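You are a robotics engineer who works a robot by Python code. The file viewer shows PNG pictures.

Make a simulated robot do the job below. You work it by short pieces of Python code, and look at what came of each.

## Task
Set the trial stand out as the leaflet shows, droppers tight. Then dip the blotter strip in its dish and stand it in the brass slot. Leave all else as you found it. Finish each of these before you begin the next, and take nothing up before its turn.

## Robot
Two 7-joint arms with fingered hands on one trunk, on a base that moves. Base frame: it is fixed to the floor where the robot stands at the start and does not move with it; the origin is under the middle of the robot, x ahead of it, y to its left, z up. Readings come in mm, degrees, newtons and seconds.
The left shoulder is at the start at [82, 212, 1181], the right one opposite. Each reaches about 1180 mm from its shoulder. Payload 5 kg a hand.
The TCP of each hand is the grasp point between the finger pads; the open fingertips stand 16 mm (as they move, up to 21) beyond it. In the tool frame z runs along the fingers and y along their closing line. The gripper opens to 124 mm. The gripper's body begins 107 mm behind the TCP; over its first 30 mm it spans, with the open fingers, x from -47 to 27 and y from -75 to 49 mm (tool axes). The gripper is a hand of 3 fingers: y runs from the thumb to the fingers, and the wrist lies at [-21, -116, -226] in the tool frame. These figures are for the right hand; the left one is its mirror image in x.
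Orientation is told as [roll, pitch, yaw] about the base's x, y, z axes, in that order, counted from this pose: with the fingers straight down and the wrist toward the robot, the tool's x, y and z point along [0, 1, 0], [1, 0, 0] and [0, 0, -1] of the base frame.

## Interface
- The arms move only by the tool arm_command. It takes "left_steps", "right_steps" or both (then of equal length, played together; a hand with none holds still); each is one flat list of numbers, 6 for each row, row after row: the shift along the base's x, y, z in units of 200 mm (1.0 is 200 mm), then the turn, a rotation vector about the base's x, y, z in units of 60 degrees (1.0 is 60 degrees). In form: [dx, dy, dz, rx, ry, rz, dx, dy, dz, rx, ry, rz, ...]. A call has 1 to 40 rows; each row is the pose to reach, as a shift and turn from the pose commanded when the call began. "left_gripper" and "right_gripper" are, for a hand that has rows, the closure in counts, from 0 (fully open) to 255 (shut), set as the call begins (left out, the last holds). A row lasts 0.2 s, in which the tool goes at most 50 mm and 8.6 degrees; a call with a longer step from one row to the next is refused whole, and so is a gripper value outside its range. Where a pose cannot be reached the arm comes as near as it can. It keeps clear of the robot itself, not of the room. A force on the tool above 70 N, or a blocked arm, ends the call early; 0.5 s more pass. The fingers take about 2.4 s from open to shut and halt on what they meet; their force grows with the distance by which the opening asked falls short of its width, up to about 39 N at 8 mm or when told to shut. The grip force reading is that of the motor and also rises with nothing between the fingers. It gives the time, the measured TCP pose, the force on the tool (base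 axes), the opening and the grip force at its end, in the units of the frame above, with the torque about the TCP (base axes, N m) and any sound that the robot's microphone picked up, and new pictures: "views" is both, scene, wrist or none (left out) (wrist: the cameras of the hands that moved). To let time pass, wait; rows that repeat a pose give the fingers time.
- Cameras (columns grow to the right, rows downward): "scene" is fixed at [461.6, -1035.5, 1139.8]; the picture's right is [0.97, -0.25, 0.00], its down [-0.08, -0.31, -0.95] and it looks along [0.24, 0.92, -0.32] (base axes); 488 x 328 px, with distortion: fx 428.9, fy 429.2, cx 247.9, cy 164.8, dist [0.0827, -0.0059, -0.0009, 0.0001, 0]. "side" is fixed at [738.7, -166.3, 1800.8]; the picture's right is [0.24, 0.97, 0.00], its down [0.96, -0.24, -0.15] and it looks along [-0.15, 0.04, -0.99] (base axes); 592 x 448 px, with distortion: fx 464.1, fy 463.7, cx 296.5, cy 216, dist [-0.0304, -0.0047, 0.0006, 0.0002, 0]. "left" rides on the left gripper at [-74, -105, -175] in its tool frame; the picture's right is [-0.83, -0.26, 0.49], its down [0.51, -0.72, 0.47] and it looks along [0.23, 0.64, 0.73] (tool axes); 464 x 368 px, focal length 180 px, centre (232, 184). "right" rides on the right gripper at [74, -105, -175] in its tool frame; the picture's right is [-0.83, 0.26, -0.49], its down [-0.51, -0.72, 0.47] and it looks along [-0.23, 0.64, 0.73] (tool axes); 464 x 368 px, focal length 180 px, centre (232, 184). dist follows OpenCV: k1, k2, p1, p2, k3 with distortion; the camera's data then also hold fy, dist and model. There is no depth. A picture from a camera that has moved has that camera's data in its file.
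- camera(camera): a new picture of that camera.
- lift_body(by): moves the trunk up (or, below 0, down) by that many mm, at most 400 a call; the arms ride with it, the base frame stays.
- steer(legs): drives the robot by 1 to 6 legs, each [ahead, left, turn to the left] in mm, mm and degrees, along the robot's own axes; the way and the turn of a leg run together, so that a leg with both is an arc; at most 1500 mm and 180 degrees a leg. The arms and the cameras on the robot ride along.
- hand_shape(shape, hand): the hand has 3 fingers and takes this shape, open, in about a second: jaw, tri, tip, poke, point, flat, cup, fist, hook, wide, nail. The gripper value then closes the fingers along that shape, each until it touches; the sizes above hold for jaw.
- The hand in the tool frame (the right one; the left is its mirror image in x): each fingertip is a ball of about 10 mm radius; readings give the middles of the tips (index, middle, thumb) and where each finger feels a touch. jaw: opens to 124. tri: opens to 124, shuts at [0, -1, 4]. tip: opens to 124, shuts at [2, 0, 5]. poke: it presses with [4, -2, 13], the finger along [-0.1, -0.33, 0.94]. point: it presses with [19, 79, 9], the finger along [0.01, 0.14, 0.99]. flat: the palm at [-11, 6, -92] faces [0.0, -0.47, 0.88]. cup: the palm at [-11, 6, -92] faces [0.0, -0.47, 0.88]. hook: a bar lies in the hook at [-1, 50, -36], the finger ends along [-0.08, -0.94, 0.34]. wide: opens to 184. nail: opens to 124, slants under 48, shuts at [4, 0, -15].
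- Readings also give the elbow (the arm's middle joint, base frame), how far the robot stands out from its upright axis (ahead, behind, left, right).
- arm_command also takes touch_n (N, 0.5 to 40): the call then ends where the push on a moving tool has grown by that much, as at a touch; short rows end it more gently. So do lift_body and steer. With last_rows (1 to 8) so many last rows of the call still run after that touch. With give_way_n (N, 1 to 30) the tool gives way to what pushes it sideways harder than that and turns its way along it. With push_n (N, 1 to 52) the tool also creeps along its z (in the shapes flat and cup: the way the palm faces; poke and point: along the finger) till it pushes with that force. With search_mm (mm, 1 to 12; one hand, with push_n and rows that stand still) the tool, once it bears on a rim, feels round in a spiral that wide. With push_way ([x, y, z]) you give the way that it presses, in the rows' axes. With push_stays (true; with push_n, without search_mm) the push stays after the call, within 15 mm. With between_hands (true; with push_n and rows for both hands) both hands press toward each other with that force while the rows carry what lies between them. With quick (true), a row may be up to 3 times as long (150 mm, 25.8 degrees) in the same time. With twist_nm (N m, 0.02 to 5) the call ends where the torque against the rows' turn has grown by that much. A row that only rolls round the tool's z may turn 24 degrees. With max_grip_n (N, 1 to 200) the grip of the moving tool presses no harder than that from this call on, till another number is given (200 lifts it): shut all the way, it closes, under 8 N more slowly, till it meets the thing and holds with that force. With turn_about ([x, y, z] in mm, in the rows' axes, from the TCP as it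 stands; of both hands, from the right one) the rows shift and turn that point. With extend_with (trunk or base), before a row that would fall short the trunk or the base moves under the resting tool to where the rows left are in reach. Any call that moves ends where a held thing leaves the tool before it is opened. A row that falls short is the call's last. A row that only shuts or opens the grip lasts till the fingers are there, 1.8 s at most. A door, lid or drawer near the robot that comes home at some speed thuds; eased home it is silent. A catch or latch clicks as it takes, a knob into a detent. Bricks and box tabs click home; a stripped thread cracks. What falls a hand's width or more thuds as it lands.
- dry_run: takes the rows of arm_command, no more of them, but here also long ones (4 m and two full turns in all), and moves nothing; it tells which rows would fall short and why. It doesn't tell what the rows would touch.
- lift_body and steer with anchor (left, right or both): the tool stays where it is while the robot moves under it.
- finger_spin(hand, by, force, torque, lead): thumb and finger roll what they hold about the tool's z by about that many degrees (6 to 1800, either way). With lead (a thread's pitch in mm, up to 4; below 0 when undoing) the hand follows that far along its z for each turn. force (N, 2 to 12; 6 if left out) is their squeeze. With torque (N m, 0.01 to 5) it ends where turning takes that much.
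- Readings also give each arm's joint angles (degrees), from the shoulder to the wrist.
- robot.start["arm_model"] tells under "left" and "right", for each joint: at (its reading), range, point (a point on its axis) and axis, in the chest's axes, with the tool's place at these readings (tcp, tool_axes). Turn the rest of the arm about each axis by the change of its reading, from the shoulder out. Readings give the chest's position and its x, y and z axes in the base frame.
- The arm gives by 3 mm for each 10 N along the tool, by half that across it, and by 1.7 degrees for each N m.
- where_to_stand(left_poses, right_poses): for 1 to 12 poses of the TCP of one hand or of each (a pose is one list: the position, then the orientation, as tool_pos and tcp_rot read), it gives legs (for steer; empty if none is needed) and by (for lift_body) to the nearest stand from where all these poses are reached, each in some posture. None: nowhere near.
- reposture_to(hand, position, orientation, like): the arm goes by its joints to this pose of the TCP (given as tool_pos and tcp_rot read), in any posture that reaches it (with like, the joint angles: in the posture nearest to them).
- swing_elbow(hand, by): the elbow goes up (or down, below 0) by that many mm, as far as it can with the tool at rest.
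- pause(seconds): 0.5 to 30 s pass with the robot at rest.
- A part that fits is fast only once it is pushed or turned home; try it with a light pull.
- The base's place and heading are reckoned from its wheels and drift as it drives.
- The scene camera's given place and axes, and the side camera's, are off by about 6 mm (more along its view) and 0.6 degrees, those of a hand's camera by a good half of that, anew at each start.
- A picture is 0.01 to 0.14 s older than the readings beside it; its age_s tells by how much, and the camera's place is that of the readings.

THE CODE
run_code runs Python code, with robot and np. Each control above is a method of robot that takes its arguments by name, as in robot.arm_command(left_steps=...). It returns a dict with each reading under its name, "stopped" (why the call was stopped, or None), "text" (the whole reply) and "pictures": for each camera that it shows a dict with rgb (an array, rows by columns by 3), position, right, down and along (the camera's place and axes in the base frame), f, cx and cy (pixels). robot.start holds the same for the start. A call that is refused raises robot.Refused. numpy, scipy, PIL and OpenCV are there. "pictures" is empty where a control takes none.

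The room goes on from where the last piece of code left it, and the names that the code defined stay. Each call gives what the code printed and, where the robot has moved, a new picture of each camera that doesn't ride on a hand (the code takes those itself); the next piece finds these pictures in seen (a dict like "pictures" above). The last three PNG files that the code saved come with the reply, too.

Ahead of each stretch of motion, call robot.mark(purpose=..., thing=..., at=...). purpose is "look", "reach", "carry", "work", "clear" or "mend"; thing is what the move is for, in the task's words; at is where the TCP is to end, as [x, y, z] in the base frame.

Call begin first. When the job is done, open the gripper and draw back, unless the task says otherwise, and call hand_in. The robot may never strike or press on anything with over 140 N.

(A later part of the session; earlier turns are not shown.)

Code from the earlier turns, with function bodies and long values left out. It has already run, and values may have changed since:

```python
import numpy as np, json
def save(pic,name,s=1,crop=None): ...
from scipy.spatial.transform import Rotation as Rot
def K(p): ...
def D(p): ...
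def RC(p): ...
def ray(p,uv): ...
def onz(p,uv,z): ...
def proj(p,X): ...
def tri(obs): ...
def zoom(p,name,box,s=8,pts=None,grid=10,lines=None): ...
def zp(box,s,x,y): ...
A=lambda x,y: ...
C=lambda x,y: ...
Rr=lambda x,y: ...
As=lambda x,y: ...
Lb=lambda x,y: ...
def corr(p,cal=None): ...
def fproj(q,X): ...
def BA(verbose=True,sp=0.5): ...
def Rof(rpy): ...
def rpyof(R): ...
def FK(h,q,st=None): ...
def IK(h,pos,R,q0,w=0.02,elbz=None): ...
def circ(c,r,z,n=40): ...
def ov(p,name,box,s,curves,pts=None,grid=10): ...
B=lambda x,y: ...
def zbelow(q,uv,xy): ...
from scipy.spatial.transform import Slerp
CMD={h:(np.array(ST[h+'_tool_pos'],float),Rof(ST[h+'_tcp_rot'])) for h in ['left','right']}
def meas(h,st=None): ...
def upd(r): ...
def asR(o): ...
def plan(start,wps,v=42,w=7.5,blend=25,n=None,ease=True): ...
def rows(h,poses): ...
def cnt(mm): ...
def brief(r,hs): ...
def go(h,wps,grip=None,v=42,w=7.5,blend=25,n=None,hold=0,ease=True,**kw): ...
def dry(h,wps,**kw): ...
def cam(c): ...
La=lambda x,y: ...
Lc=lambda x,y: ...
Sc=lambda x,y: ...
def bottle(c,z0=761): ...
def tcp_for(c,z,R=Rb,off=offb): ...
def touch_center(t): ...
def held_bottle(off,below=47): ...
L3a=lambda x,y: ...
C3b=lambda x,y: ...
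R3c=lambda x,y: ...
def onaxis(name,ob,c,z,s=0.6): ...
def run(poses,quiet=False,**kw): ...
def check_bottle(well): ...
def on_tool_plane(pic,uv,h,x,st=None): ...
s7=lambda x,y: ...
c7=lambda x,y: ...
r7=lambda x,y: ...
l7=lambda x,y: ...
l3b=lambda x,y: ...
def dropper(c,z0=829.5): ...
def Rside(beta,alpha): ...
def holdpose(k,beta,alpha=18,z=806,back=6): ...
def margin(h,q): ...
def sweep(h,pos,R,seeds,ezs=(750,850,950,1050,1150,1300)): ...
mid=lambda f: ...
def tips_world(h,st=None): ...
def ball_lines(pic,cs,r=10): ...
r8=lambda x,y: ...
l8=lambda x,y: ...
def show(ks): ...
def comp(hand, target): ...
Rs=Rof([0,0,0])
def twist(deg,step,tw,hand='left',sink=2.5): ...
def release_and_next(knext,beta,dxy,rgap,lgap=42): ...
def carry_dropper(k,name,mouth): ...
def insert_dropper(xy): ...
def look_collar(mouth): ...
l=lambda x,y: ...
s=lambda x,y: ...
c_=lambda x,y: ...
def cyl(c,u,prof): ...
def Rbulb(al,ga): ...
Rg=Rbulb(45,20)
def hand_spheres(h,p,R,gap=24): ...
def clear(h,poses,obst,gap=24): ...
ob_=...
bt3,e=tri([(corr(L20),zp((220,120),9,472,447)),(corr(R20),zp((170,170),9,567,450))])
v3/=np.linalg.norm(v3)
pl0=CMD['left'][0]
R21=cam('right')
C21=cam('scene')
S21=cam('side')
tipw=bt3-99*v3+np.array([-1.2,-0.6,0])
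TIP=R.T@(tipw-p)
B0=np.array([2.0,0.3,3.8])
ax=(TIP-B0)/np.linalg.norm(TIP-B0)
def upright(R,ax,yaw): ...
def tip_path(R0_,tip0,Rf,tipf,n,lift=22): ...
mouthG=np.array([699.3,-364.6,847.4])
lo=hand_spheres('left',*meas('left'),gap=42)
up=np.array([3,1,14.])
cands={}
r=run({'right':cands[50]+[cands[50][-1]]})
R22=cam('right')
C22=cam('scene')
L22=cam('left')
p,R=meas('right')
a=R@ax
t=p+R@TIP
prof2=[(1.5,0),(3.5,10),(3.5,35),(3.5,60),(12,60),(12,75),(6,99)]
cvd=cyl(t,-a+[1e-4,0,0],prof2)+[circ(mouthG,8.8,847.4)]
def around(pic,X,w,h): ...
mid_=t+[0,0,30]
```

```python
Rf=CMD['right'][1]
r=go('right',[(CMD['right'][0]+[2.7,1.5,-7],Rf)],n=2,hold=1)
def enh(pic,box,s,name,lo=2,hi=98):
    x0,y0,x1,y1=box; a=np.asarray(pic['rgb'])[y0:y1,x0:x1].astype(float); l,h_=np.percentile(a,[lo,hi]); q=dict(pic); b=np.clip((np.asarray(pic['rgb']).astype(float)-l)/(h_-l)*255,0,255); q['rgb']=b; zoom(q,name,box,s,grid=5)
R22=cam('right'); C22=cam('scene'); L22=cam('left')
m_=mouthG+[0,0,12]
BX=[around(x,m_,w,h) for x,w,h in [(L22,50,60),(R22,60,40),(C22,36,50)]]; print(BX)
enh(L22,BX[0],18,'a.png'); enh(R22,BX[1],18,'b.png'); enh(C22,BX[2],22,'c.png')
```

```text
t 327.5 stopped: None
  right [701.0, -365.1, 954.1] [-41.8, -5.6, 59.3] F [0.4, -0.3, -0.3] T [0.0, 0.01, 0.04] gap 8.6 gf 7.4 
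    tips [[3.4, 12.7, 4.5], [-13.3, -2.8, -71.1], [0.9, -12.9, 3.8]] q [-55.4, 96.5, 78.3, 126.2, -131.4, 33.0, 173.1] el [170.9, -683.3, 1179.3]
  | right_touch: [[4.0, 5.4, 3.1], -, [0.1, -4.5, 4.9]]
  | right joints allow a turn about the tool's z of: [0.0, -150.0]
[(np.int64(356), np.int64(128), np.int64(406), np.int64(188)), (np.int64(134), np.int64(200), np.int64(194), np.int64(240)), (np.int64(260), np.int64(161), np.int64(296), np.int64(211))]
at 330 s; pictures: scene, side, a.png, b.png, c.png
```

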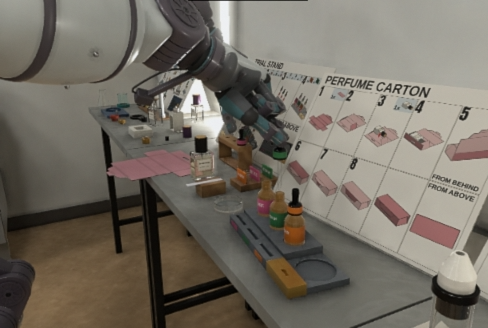

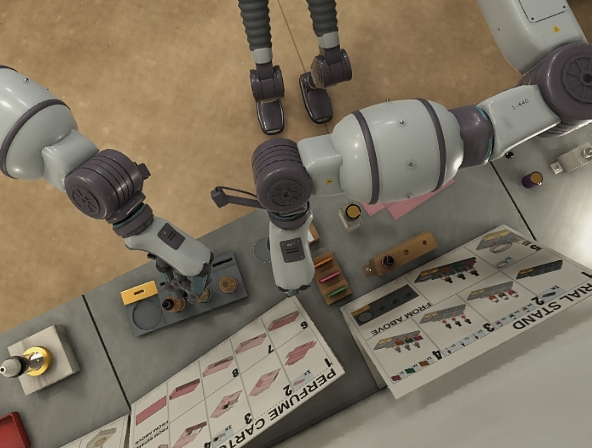

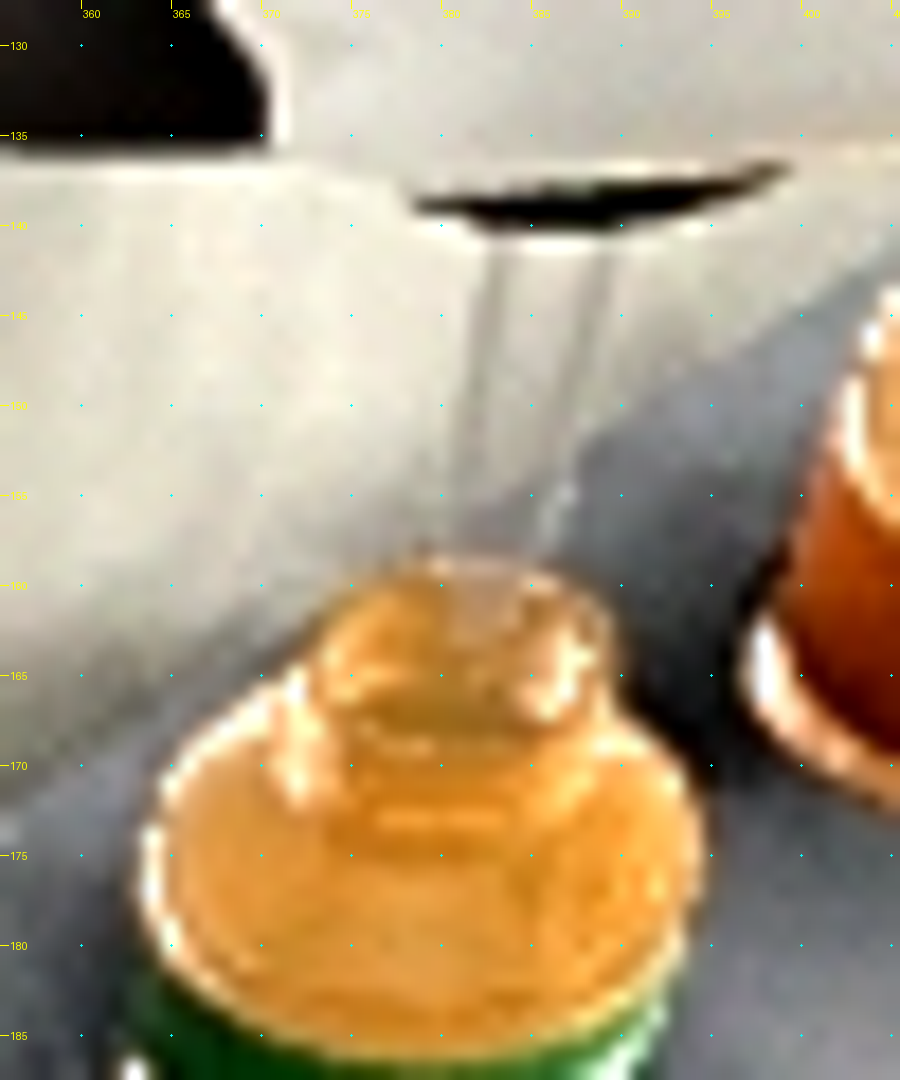

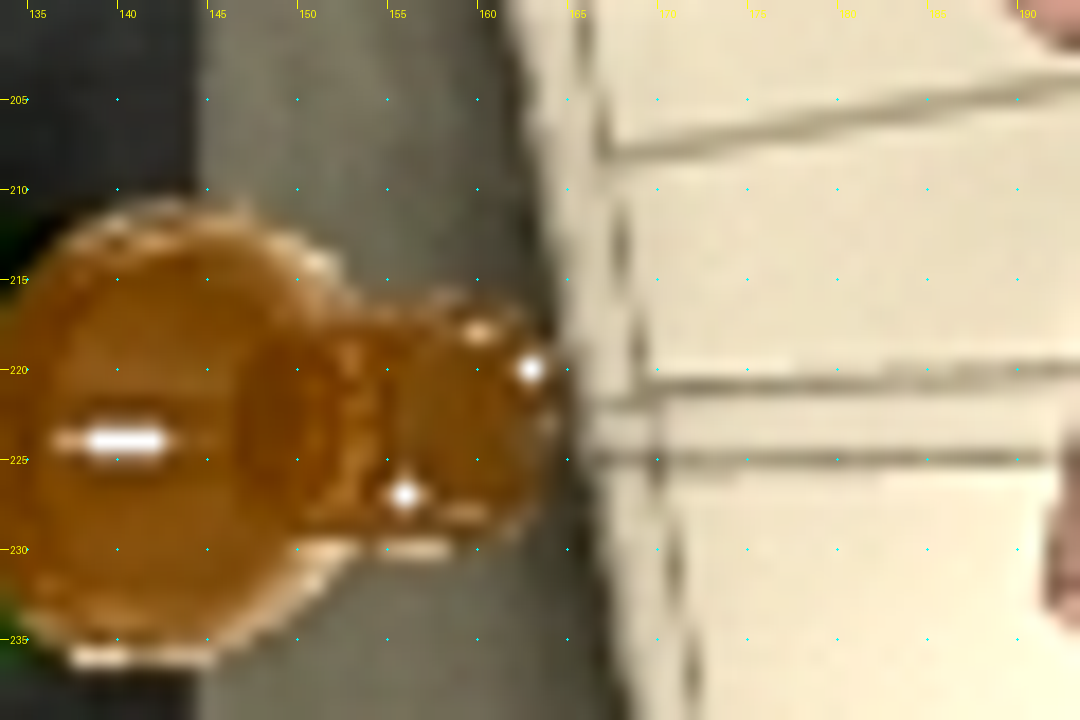

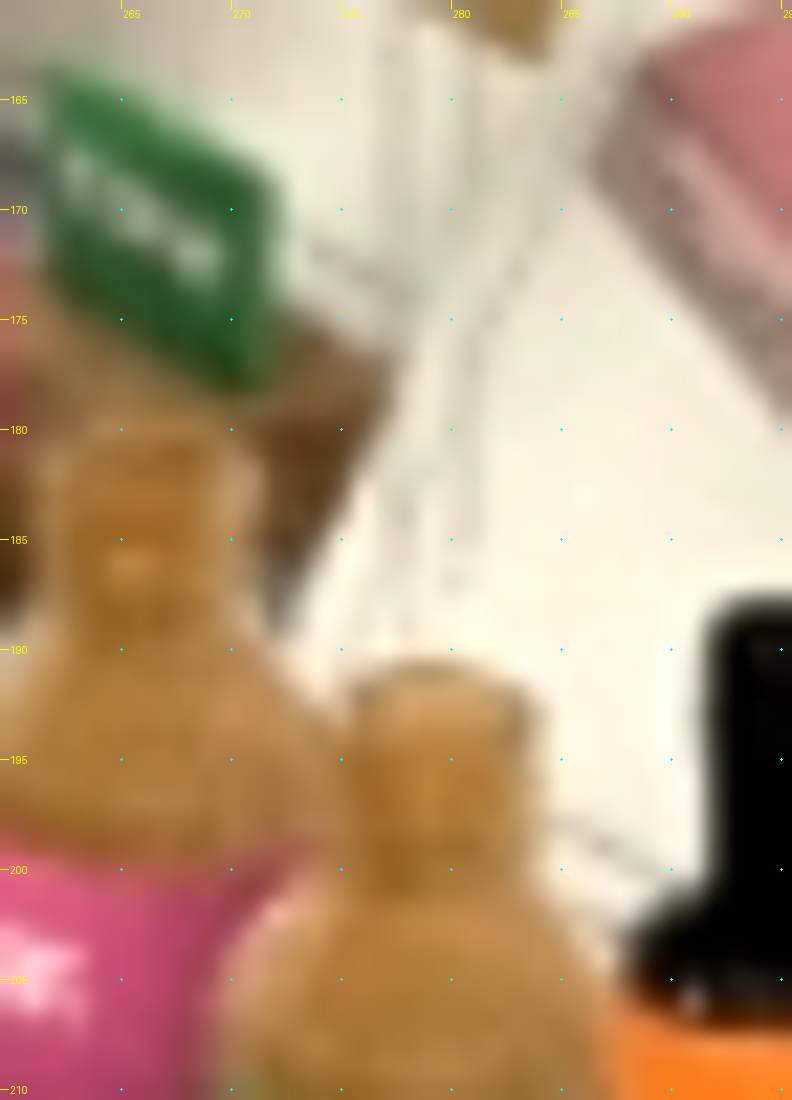

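```python
p=CMD['right'][0]+[0.7,0.5,0]
r=go('right',[(p+[0,0,-2],Rf),(p+[0,0,-78],Rf)],n=12,blend=1,ease=False,touch_n=2)
R23=cam('right'); C23=cam('scene'); L23=cam('left')
m_=mouthG+[0,0,5]; cv=[circ(mouthG,8.8,847.5),circ(mouthG,12,837)]
ov(R23,'b.png',around(R23,m_,110,90),9,cv); ov(L23,'a.png',around(L23,m_,110,110),8,cv); ov(C23,'c.png',around(C23,m_,70,80),12,cv)
```

```text
FELL SHORT right [ 0.5 -2.7 47.2]
t 336.4 stopped: None
  right [702.0, -365.4, 922.5] [-41.3, -5.6, 60.2] F [1.0, -0.2, 0.4] T [0.0, 0.01, 0.03] gap 9.8 gf 8.4 
    tips [[3.4, 12.7, 4.5], [-13.3, -2.8, -71.1], [0.9, -12.9, 3.8]] q [-63.3, 97.1, 82.8, 124.7, -133.7, 30.4, 173.1] el [174.5, -683.8, 1171.0]
  | right_touch: [[4.3, 5.2, 2.7], -, [0.2, -4.5, 4.1]]
  | right hand out of reach, approached as far as the arm can: row 6 (row 6: joint 1, 7 at its end (1 is at the shoulder); short by 8.0 mm and 1.0 degrees)
  | right joints allow a turn about the tool's z of: [0.0, -140.0]
at 339 s; pictures: scene, side, b.png, a.png, c.png
```

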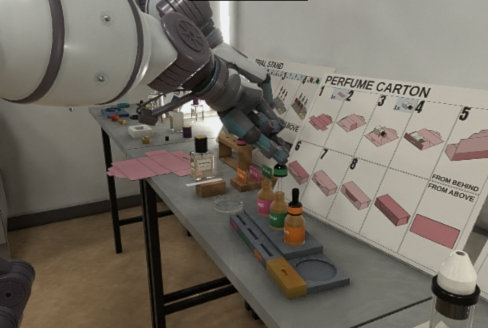

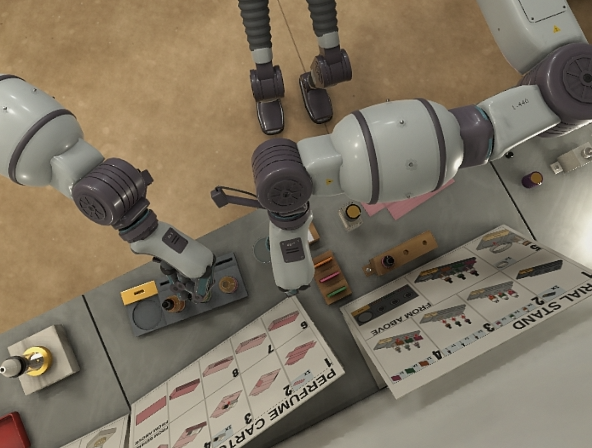

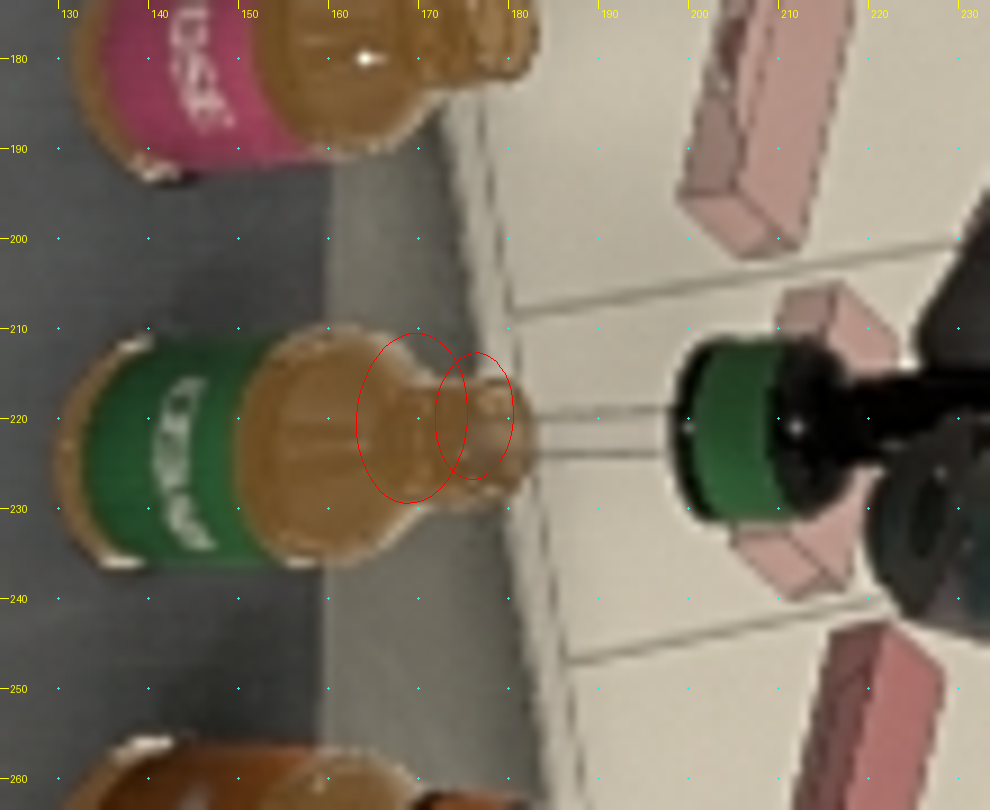

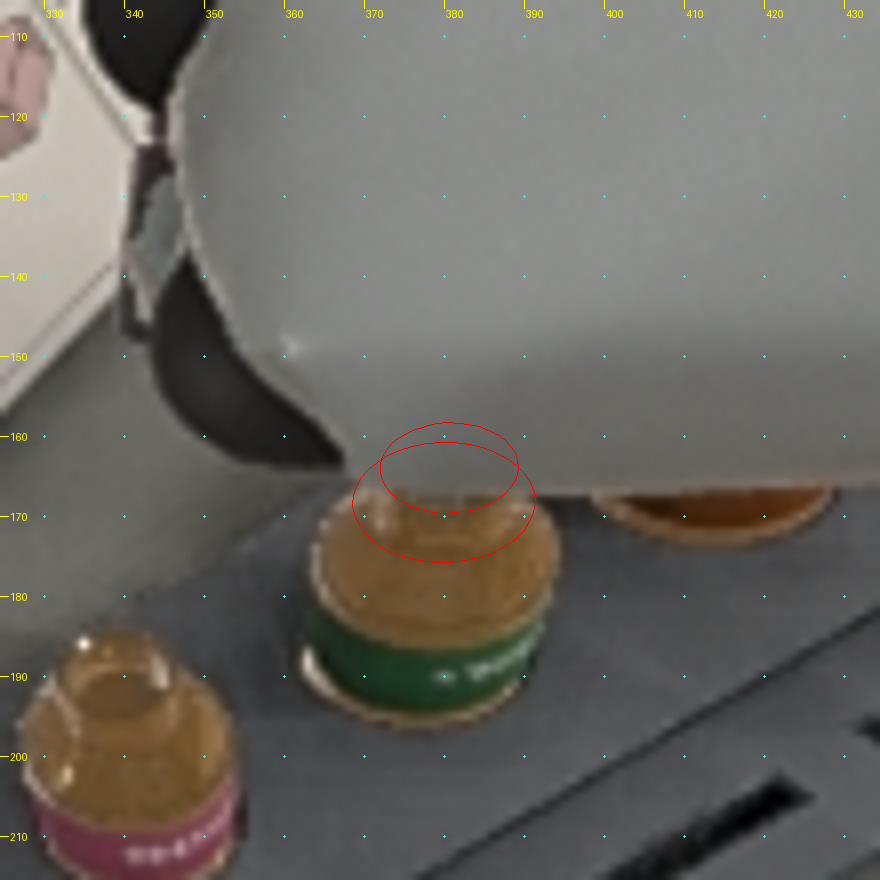

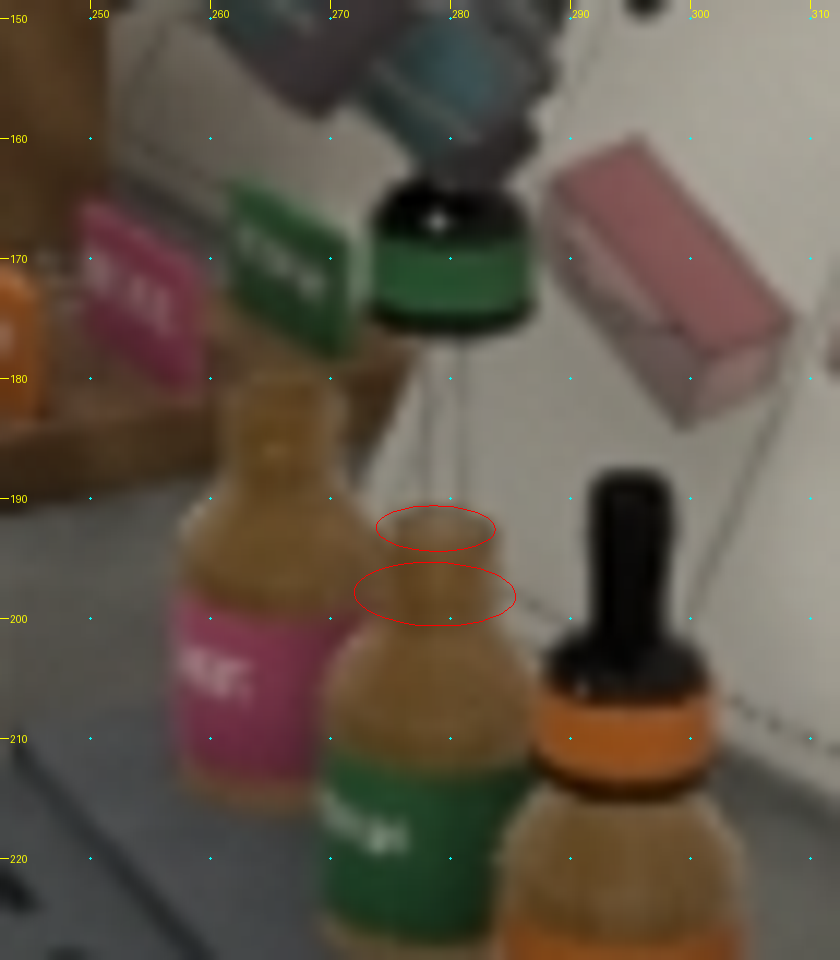

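```python
d=robot.dry_run(right_steps=[0,0,0,0,0,0]); print(d['text']); print([t.round(1) for t in tips_world('right')])
CMD['right']=meas('right'); p,R=CMD['right']; c=p+R@B0
def spin_down(yaw,dz,n):
    out=[]
    for s in np.linspace(0,1,n+1)[1:]:
        Q=Rot.from_euler('z',yaw*min(1,s*1.6),degrees=True).as_matrix(); out.append((c+Q@(p-c)+[0,0,-dz*s],Q@R))
    return out
for yaw in (15,30,45):
    ps=spin_down(yaw,48,10); d=robot.dry_run(right_steps=rows('right',ps)); print(yaw,d['text'].split('\n')[0][:200],min(clear('right',ps,ob_,12))[0])
```

```text
every row is in reach
right fingertips at the last pose, as now bent (base frame): [[708.0, -355.0, 919.0], [666.0, -355.0, 984.0], [697.0, -377.0, 919.0]]
[array([ 708.9, -354.2,  918.1]), array([ 665.5, -354.7,  984.1]), array([ 697.4, -377.2,  917.8])]
15 every row is in reach 27
30 every row is in reach 22
45 every row is in reach 19
at 346 s; pictures: scene, side
```

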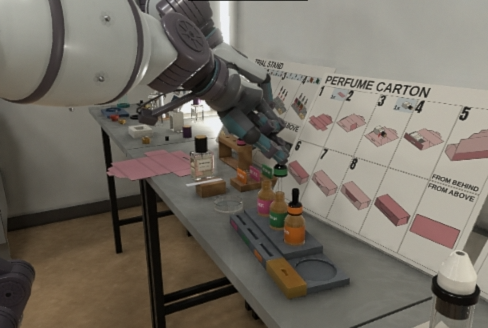

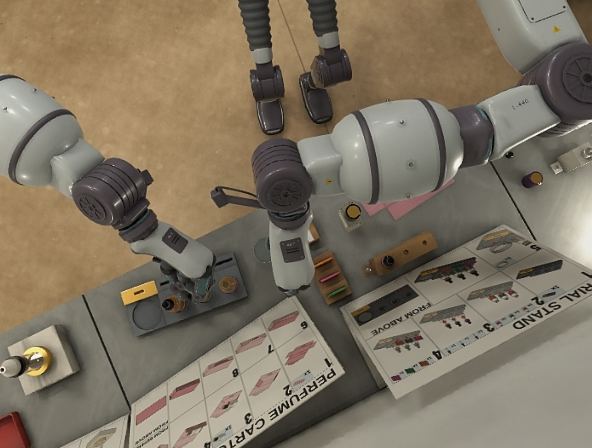

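```python
r=run({'right':spin_down(25,48,10)},touch_n=2)
R23=cam('right'); C23=cam('scene')
ov(R23,'b.png',around(R23,m_,110,90),9,cv); ov(C23,'c.png',around(C23,m_,70,80),12,cv)
```

```text
t 352.2 stopped: stopped in row 9 (right hand): the force on the tool changed by as much as was asked; the commanded pose now lies on the row's line, as far along as the tool got
  right [703.2, -366.8, 889.4] [-41.1, -5.2, 85.0] F [-0.4, 0.1, 1.1] T [-0.04, 0.02, 0.01] gap 5.8 gf 8.0 
    tips [[1.8, 12.7, 5.1], [-13.3, -2.8, -71.1], [-0.3, -12.8, 2.9]] q [-55.9, 97.5, 71.0, 113.8, -63.6, 22.2, 90.2] el [179.7, -683.3, 1179.4]
  | right_touch: [[3.5, 4.4, 4.9], -, [0.2, -4.5, 3.9]]
  | right joints allow a turn about the tool's z of: [20.0, -130.0]
  | stopped in row 9 (right hand): the force on the tool changed by as much as was asked; the commanded pose now lies on the row's line, as far along as the tool got
at 354 s; pictures: scene, side, b.png, c.png
```

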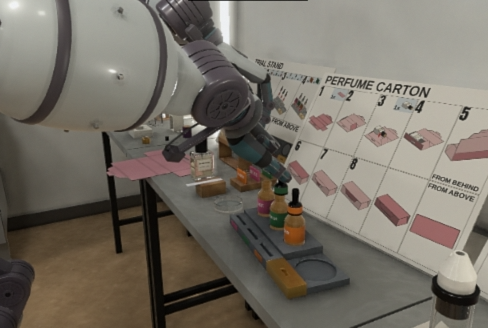

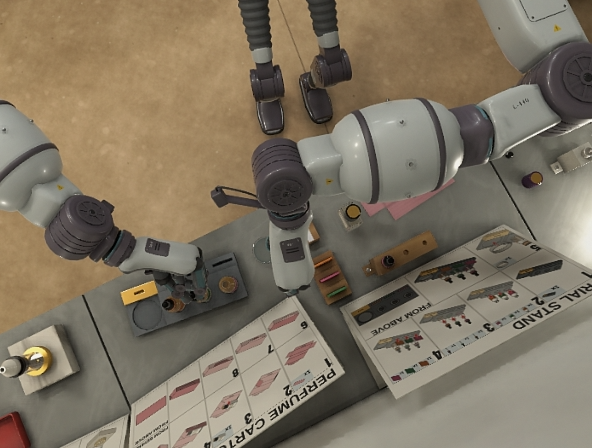

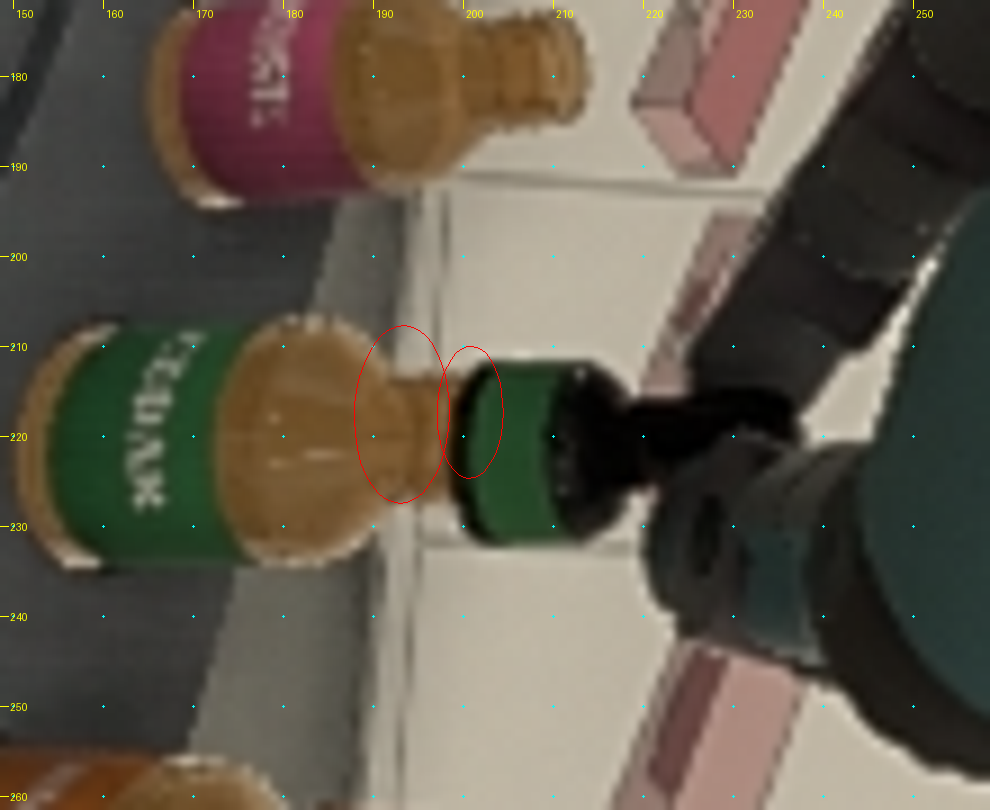

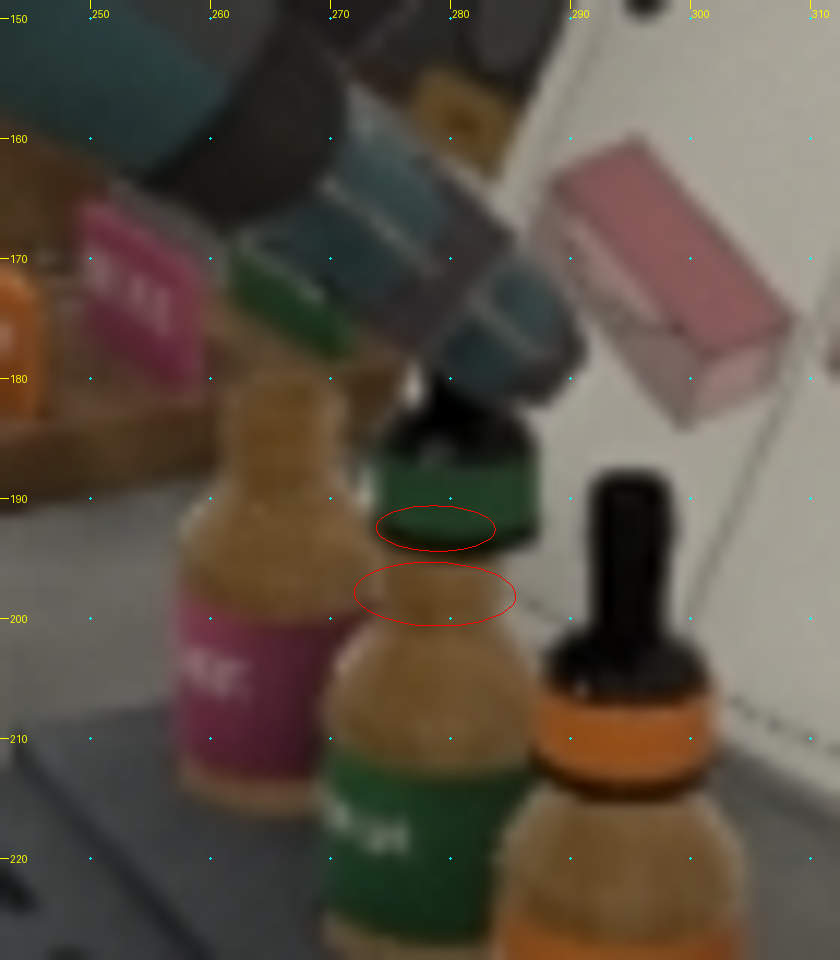

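```python
p,R=CMD['right']; p=p+[-1.8,1.2,0]
r=go('right',[(p+[0,0,1],R),(p+[0,0,-13],R)],n=7,blend=.3,ease=False,touch_n=2)
R23=cam('right'); C23=cam('scene')
ov(R23,'b.png',around(R23,m_,110,90),9,cv); ov(C23,'c.png',around(C23,m_,70,80),12,cv)
```

```text
t 359.8 stopped: stopped in row 4 (right hand): the force on the tool changed by as much as was asked; the commanded pose now lies on the row's line, as far along as the tool got
  right [700.3, -364.6, 889.3] [-41.2, -5.2, 85.0] F [0.1, 0.0, 0.5] T [0.01, 0.0, -0.01] gap 5.8 gf 7.9 
    tips [[3.3, 10.8, 5.2], [-13.3, -2.8, -71.1], [-0.6, -13.6, 4.1]] q [-53.0, 97.5, 67.5, 114.1, -63.4, 21.5, 90.0] el [177.4, -680.1, 1180.3]
  | right_touch: [[2.2, 3.5, 3.9], -, [0.3, -4.9, 3.7]]
  | right joints allow a turn about the tool's z of: [20.0, -120.0]
  | stopped in row 4 (right hand): the force on the tool changed by as much as was asked; the commanded pose now lies on the row's line, as far along as the tool got
at 362 s; pictures: scene, side, b.png, c.png
```

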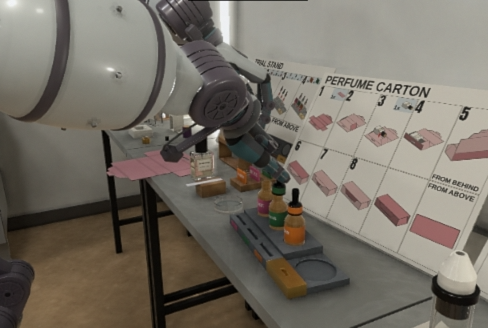

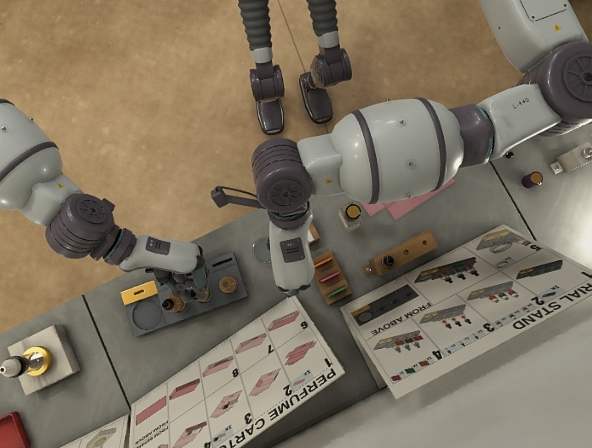

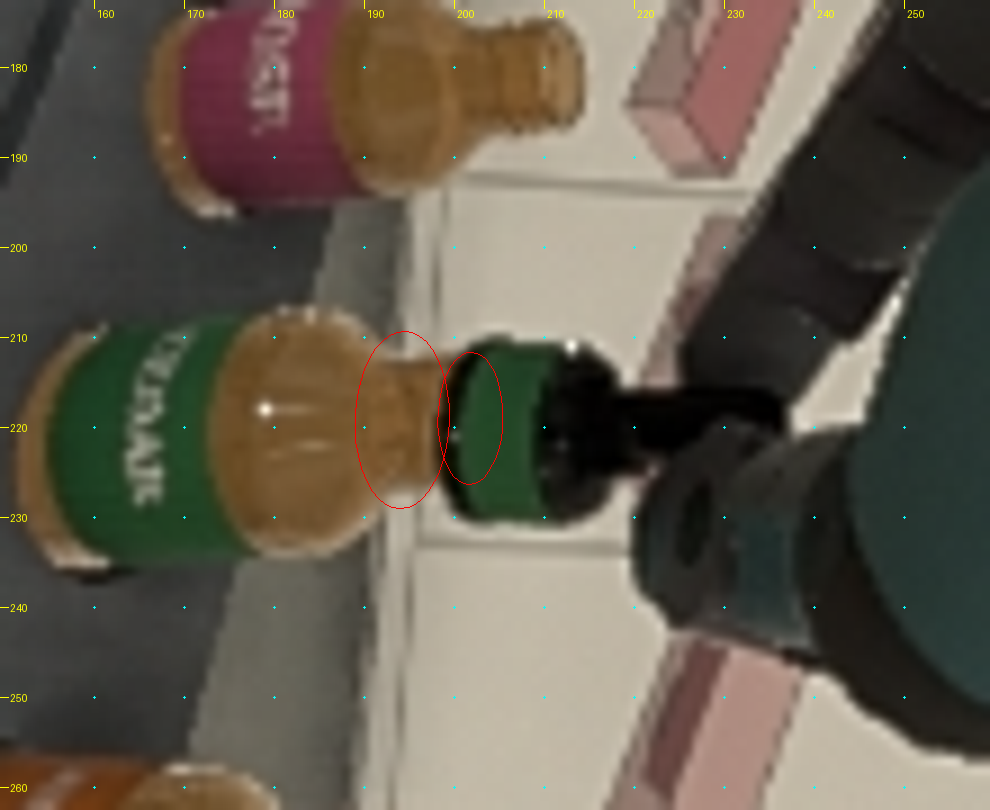

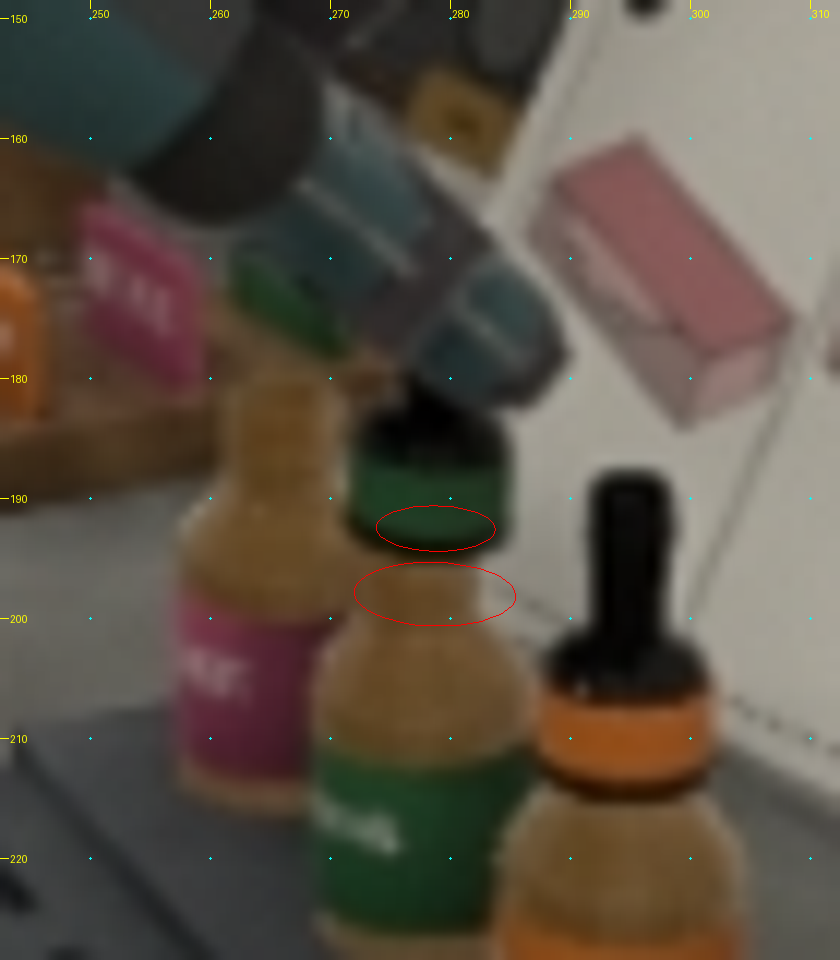

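```python
p,R=CMD['right']
r=go('right',[(p+[1,-0.7,0],R)],grip=cnt(26),quiet=True)
r=go('right',[(p+[-12,-6,32],R)],v=20)
C24=cam('scene'); S24=cam('side'); L24=cam('left')
ov(C24,'c.png',around(C24,m_,70,80),12,cv); ov(L24,'a.png',around(L24,m_,110,110),8,cv)
h,Rh=holdpose('G',2,z=803.5,back=4.0); p,R=CMD['right']
opts={'a':[([620,-420,940],Rof([-15,-15,30])),([600,-430,900],Rof([25,-20,-35])),(h-Rh[:,2]*70,Rh),(h-Rh[:,2]*38,Rh)],
      'b':[([610,-420,930],Rof([0,-35,0])),(h-Rh[:,2]*70,Rh),(h-Rh[:,2]*38,Rh)]}
for k,w in opts.items():
    ps=plan(CMD['right'],w,w=8); d=robot.dry_run(right_steps=rows('right',ps+[(h,Rh)])); print(k,len(ps),d['text'].split('\n')[0][:200],min(clear('right',ps,ob_,37))[0],min(clear('right',ps,lo,37))[0],min(c[2]-r_ for p_,R_ in ps for c,r_ in hand_spheres('right',p_,R_,37)))
```

```text
t 368.3 stopped: None
  right [687.6, -371.2, 920.6] [-41.2, -5.2, 85.0] F [0.1, 0.3, 1.0] T [0.02, -0.03, -0.01] gap 27.0 gf 0.0 
    tips [[1.8, 23.6, 5.5], [-12.2, -5.4, -57.7], [0.1, -24.2, 4.1]] q [-49.5, 94.9, 67.9, 116.3, -65.2, 25.1, 93.1] el [157.6, -687.5, 1184.1]
  | right joints allow a turn about the tool's z of: [20.0, -130.0]
a 27 every row is in reach 23 98 803.5246023106135
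b 25 every row is in reach 23 101 803.5246023106135
at 373 s; pictures: scene, side, c.png, a.png
```

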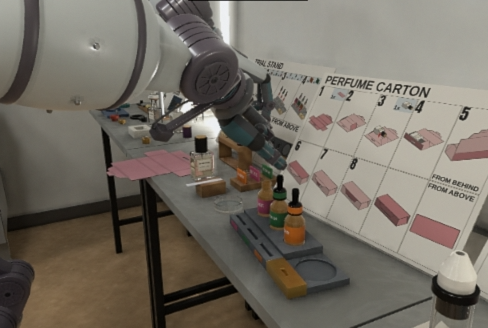

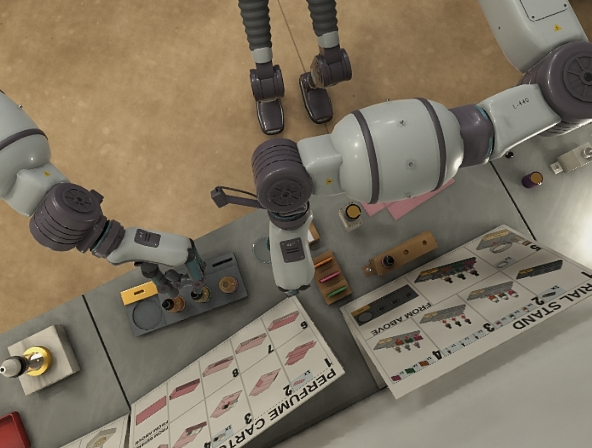

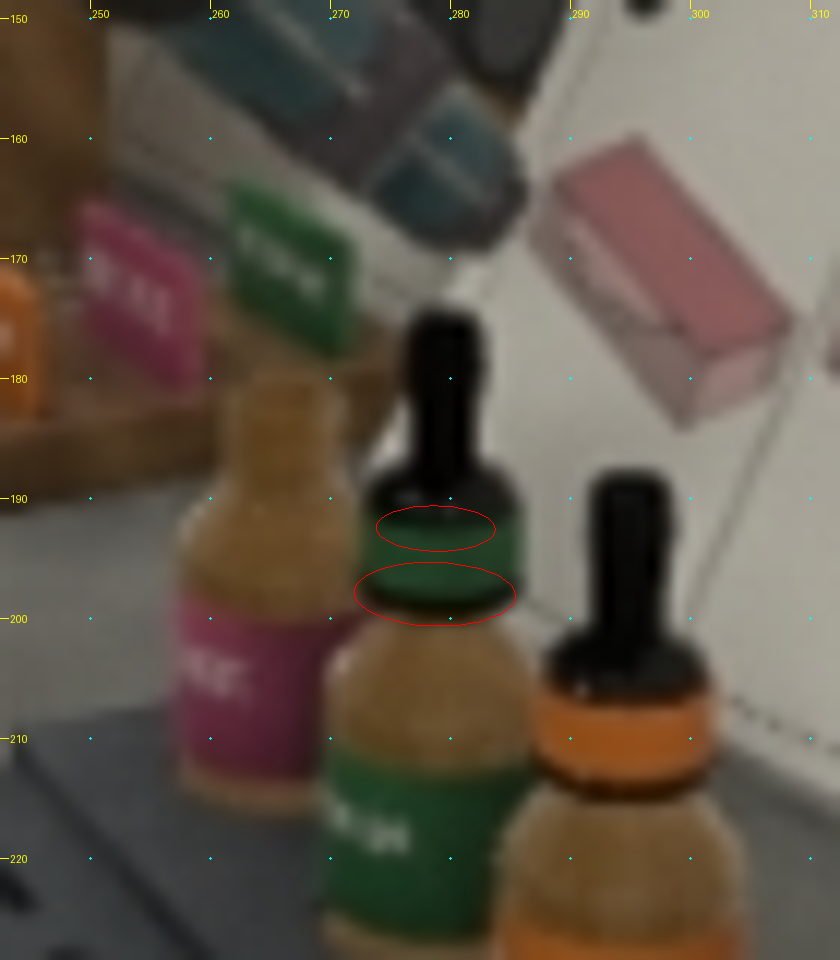

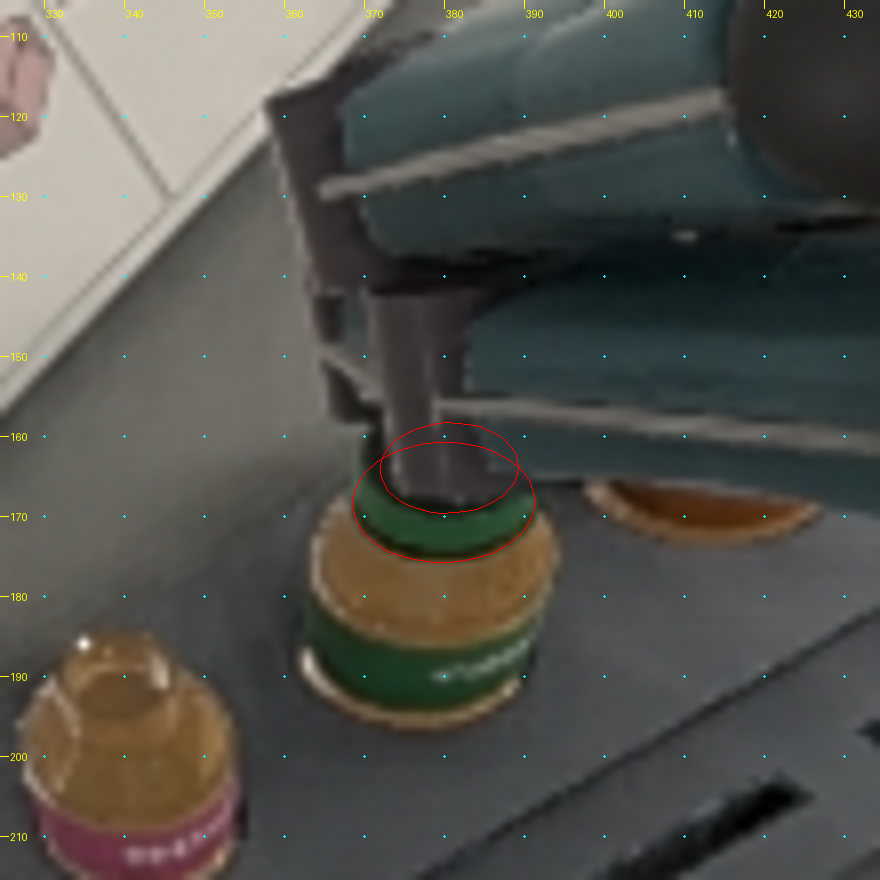

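```python
S=cam('side'); C=cam('scene'); L=cam('left'); R=cam('right')
zoom(S,'a.png',(90,200,420,380),3,grid=20)
zoom(C,'b.png',(180,60,488,328),3,grid=20)
zoom(R,'c.png',(0,0,464,368),2,grid=20)
print(CMD, meas('left'), meas('right'))
```

```text
{'left': (array([ 690., -170.,  930.]), array([[ 0.,  1.,  0.],
       [ 1.,  0.,  0.],
       [ 0.,  0., -1.]])), 'right': (array([ 688.40576742, -370.73423852,  921.28596387]), array([[-0.74301722,  0.08500926,  0.66385152],
       [ 0.12834017,  0.99159014,  0.01666729],
       [-0.65685174,  0.0975829 , -0.74767865]]))} (array([ 691.6, -170.8,  928.1]), array([[-0.00347845,  0.99998782, -0.00350279],
       [ 0.99998786,  0.00349063,  0.00347845],
       [ 0.00349063, -0.00349065, -0.99998782]])) (array([ 687.6, -371.2,  920.6]), array([[-0.74434866,  0.08679704,  0.66212639],
       [ 0.12504883,  0.99209476,  0.01052524],
       [-0.65597856,  0.09063258, -0.74931827]]))
at 379 s; pictures: a.png, b.png, c.png
```

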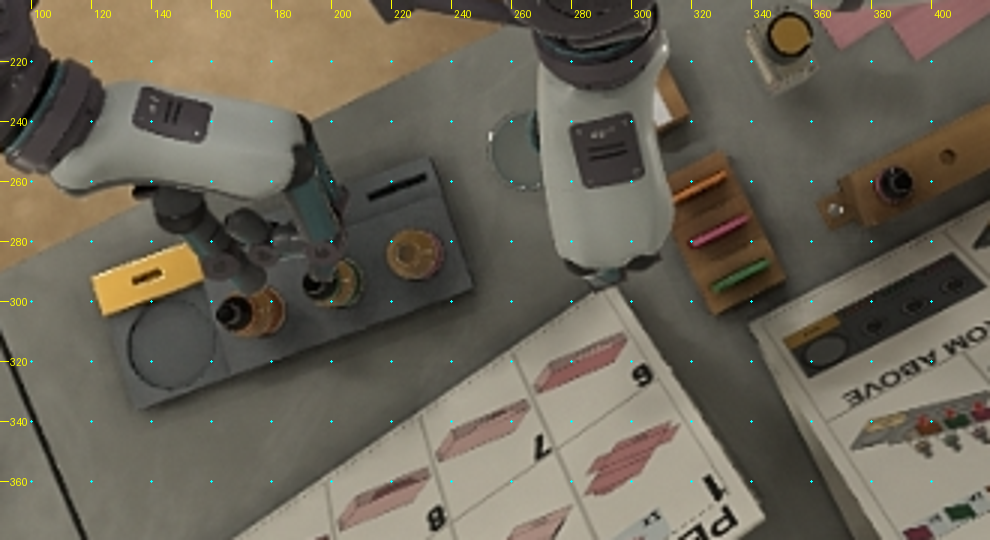

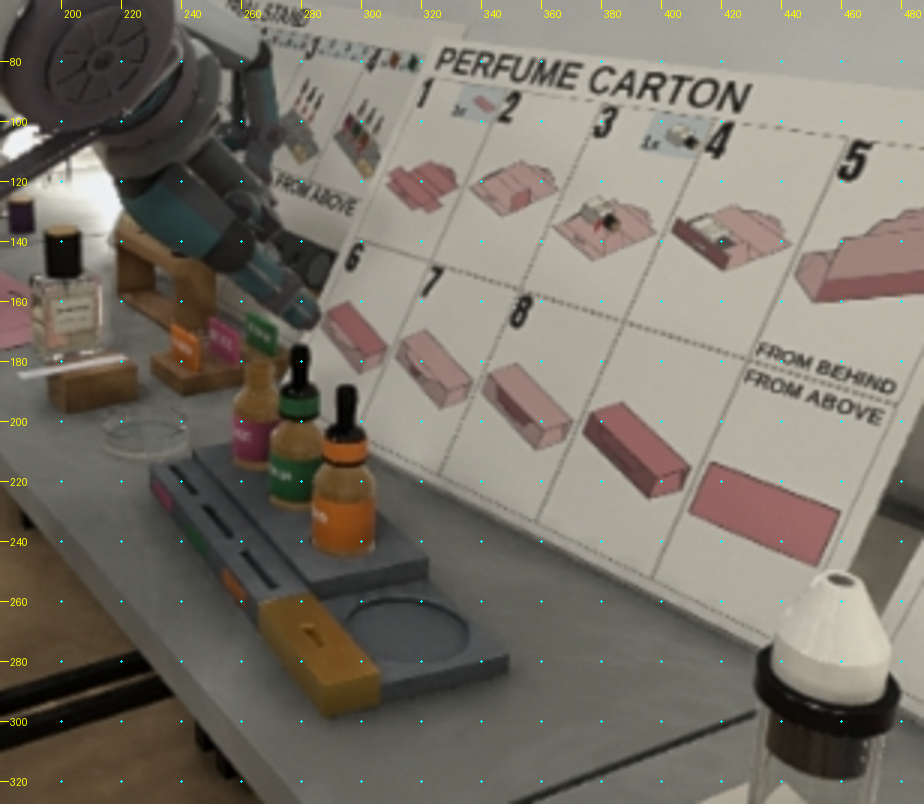

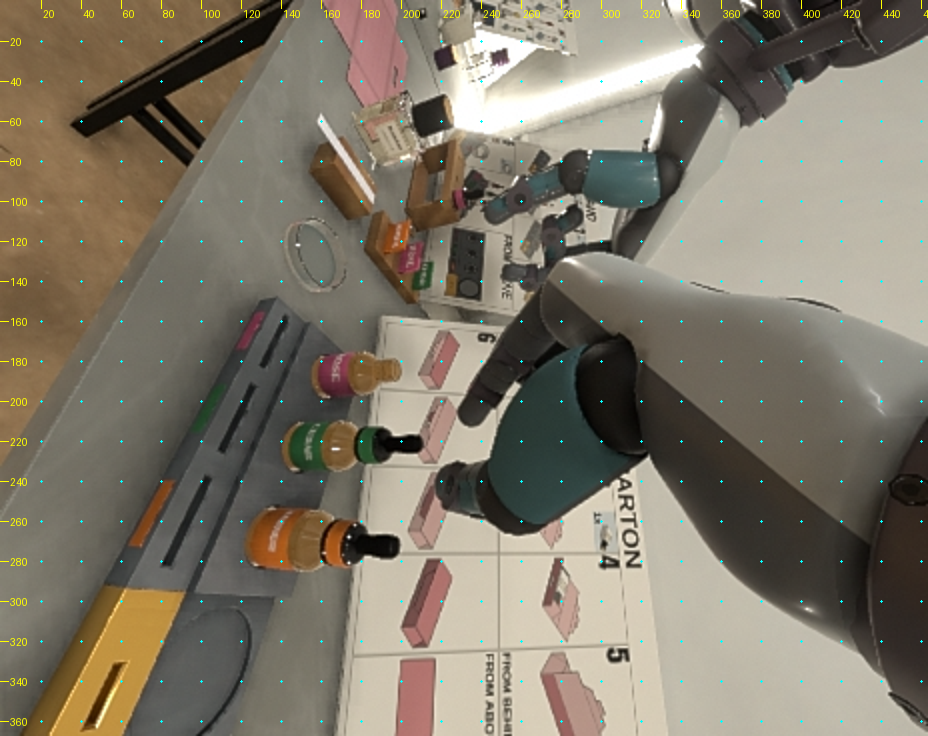

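```python
h,Rh=holdpose('G',2,z=803.5,back=4.0)
pr=plan(CMD['right'],opts['b'],w=8)
print(len(pr))
pl0=plan(CMD['left'],[([700,-330,925],Rs),([699.5,-363.8,915],Rs),([699.5,-363.8,893],Rs)],v=30,blend=14)
print(len(pl0))
d=max(0,len(pr)-len(pl0)+1)
pl=[CMD['left']]*d+pl0
n=max(len(pr),len(pl)); pr2=pr+[pr[-1]]*(n-len(pr))
# hand-hand clearance
mins=[]
for (a,Ra),(b,Rb_) in zip(pl,pr2):
    mins.append(int(min(np.linalg.norm(c1-c2)-r1-r2 for c1,r1 in hand_spheres('left',a,Ra,42) for c2,r2 in hand_spheres('right',b,Rb_,37))))
print(mins)
print(robot.dry_run(left_steps=rows('left',pl),right_steps=rows('right',pr2))['text'])
```

```text
25
10
[104, 103, 104, 105, 107, 111, 115, 121, 127, 134, 142, 150, 156, 153, 150, 147, 142, 138, 136, 113, 94, 83, 78, 73, 62, 54]
every row is in reach
left fingertips at the last pose, as now bent (base frame): [[731.0, -364.0, 887.0], [697.0, -351.0, 949.0], [669.0, -364.0, 888.0]]
right fingertips at the last pose, as now bent (base frame): [[667.0, -390.0, 816.0], [602.0, -364.0, 822.0], [663.0, -343.0, 815.0]]
at 384 s; pictures: scene, side
```

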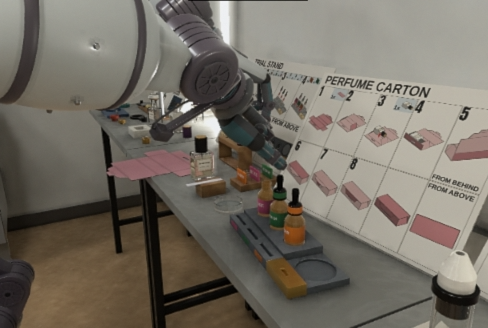

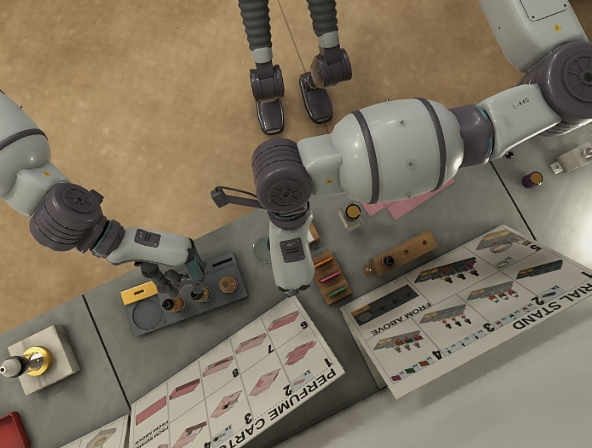

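```python
robot.mark(purpose='reach',thing='green bottle and its dropper',at=h.tolist())
r=run({'left':pl,'right':pr2},right_gripper=cnt(37))
R=cam('right'); C=cam('scene'); L=cam('left')
mG=np.array([700,-364.7])
cv=[circ(mG,12,838),circ(mG,12,852),circ(mG,17,820),circ(mG,17,790)]
ov(R,'a.png',(110,100,290,260),6,cv,grid=10)
ov(L,'b.png',(180,150,320,290),7,cv,grid=10)
ov(C,'c.png',around(C,np.r_[mG,850],110,110),9,cv,grid=10)
```

```text
t 392.5 stopped: None
  left [700.9, -364.3, 892.7] [0.2, 0.2, 0.2] F [0.2, 0.9, -0.2] T [0.01, 0.02, -0.01] gap 42.1 gf 0.0 
    tips [[-1.6, 30.1, 5.2], [13.5, -4.1, -57.8], [-0.1, -31.6, 4.4]] q [114.8, -9.5, -91.6, 79.6, 47.4, -88.5, 90.5] el [546.1, 97.4, 1136.5]
  right [661.0, -366.9, 814.4] [72.2, -0.3, -88.0] F [-0.5, -0.3, 0.0] T [0.03, 0.02, -0.01] gap 36.6 gf 0.1 
    tips [[1.0, 27.7, 4.8], [-12.4, -3.8, -57.2], [0.4, -30.0, 4.3]] q [26.8, 44.0, -24.4, 126.4, -36.7, -80.1, 157.9] el [90.2, -533.9, 826.7]
  | left joints allow a turn about the tool's z of: [150.0, -50.0]
  | right joints allow a turn about the tool's z of: [130.0, -190.0]
at 395 s; pictures: scene, side, a.png, b.png, c.png
```

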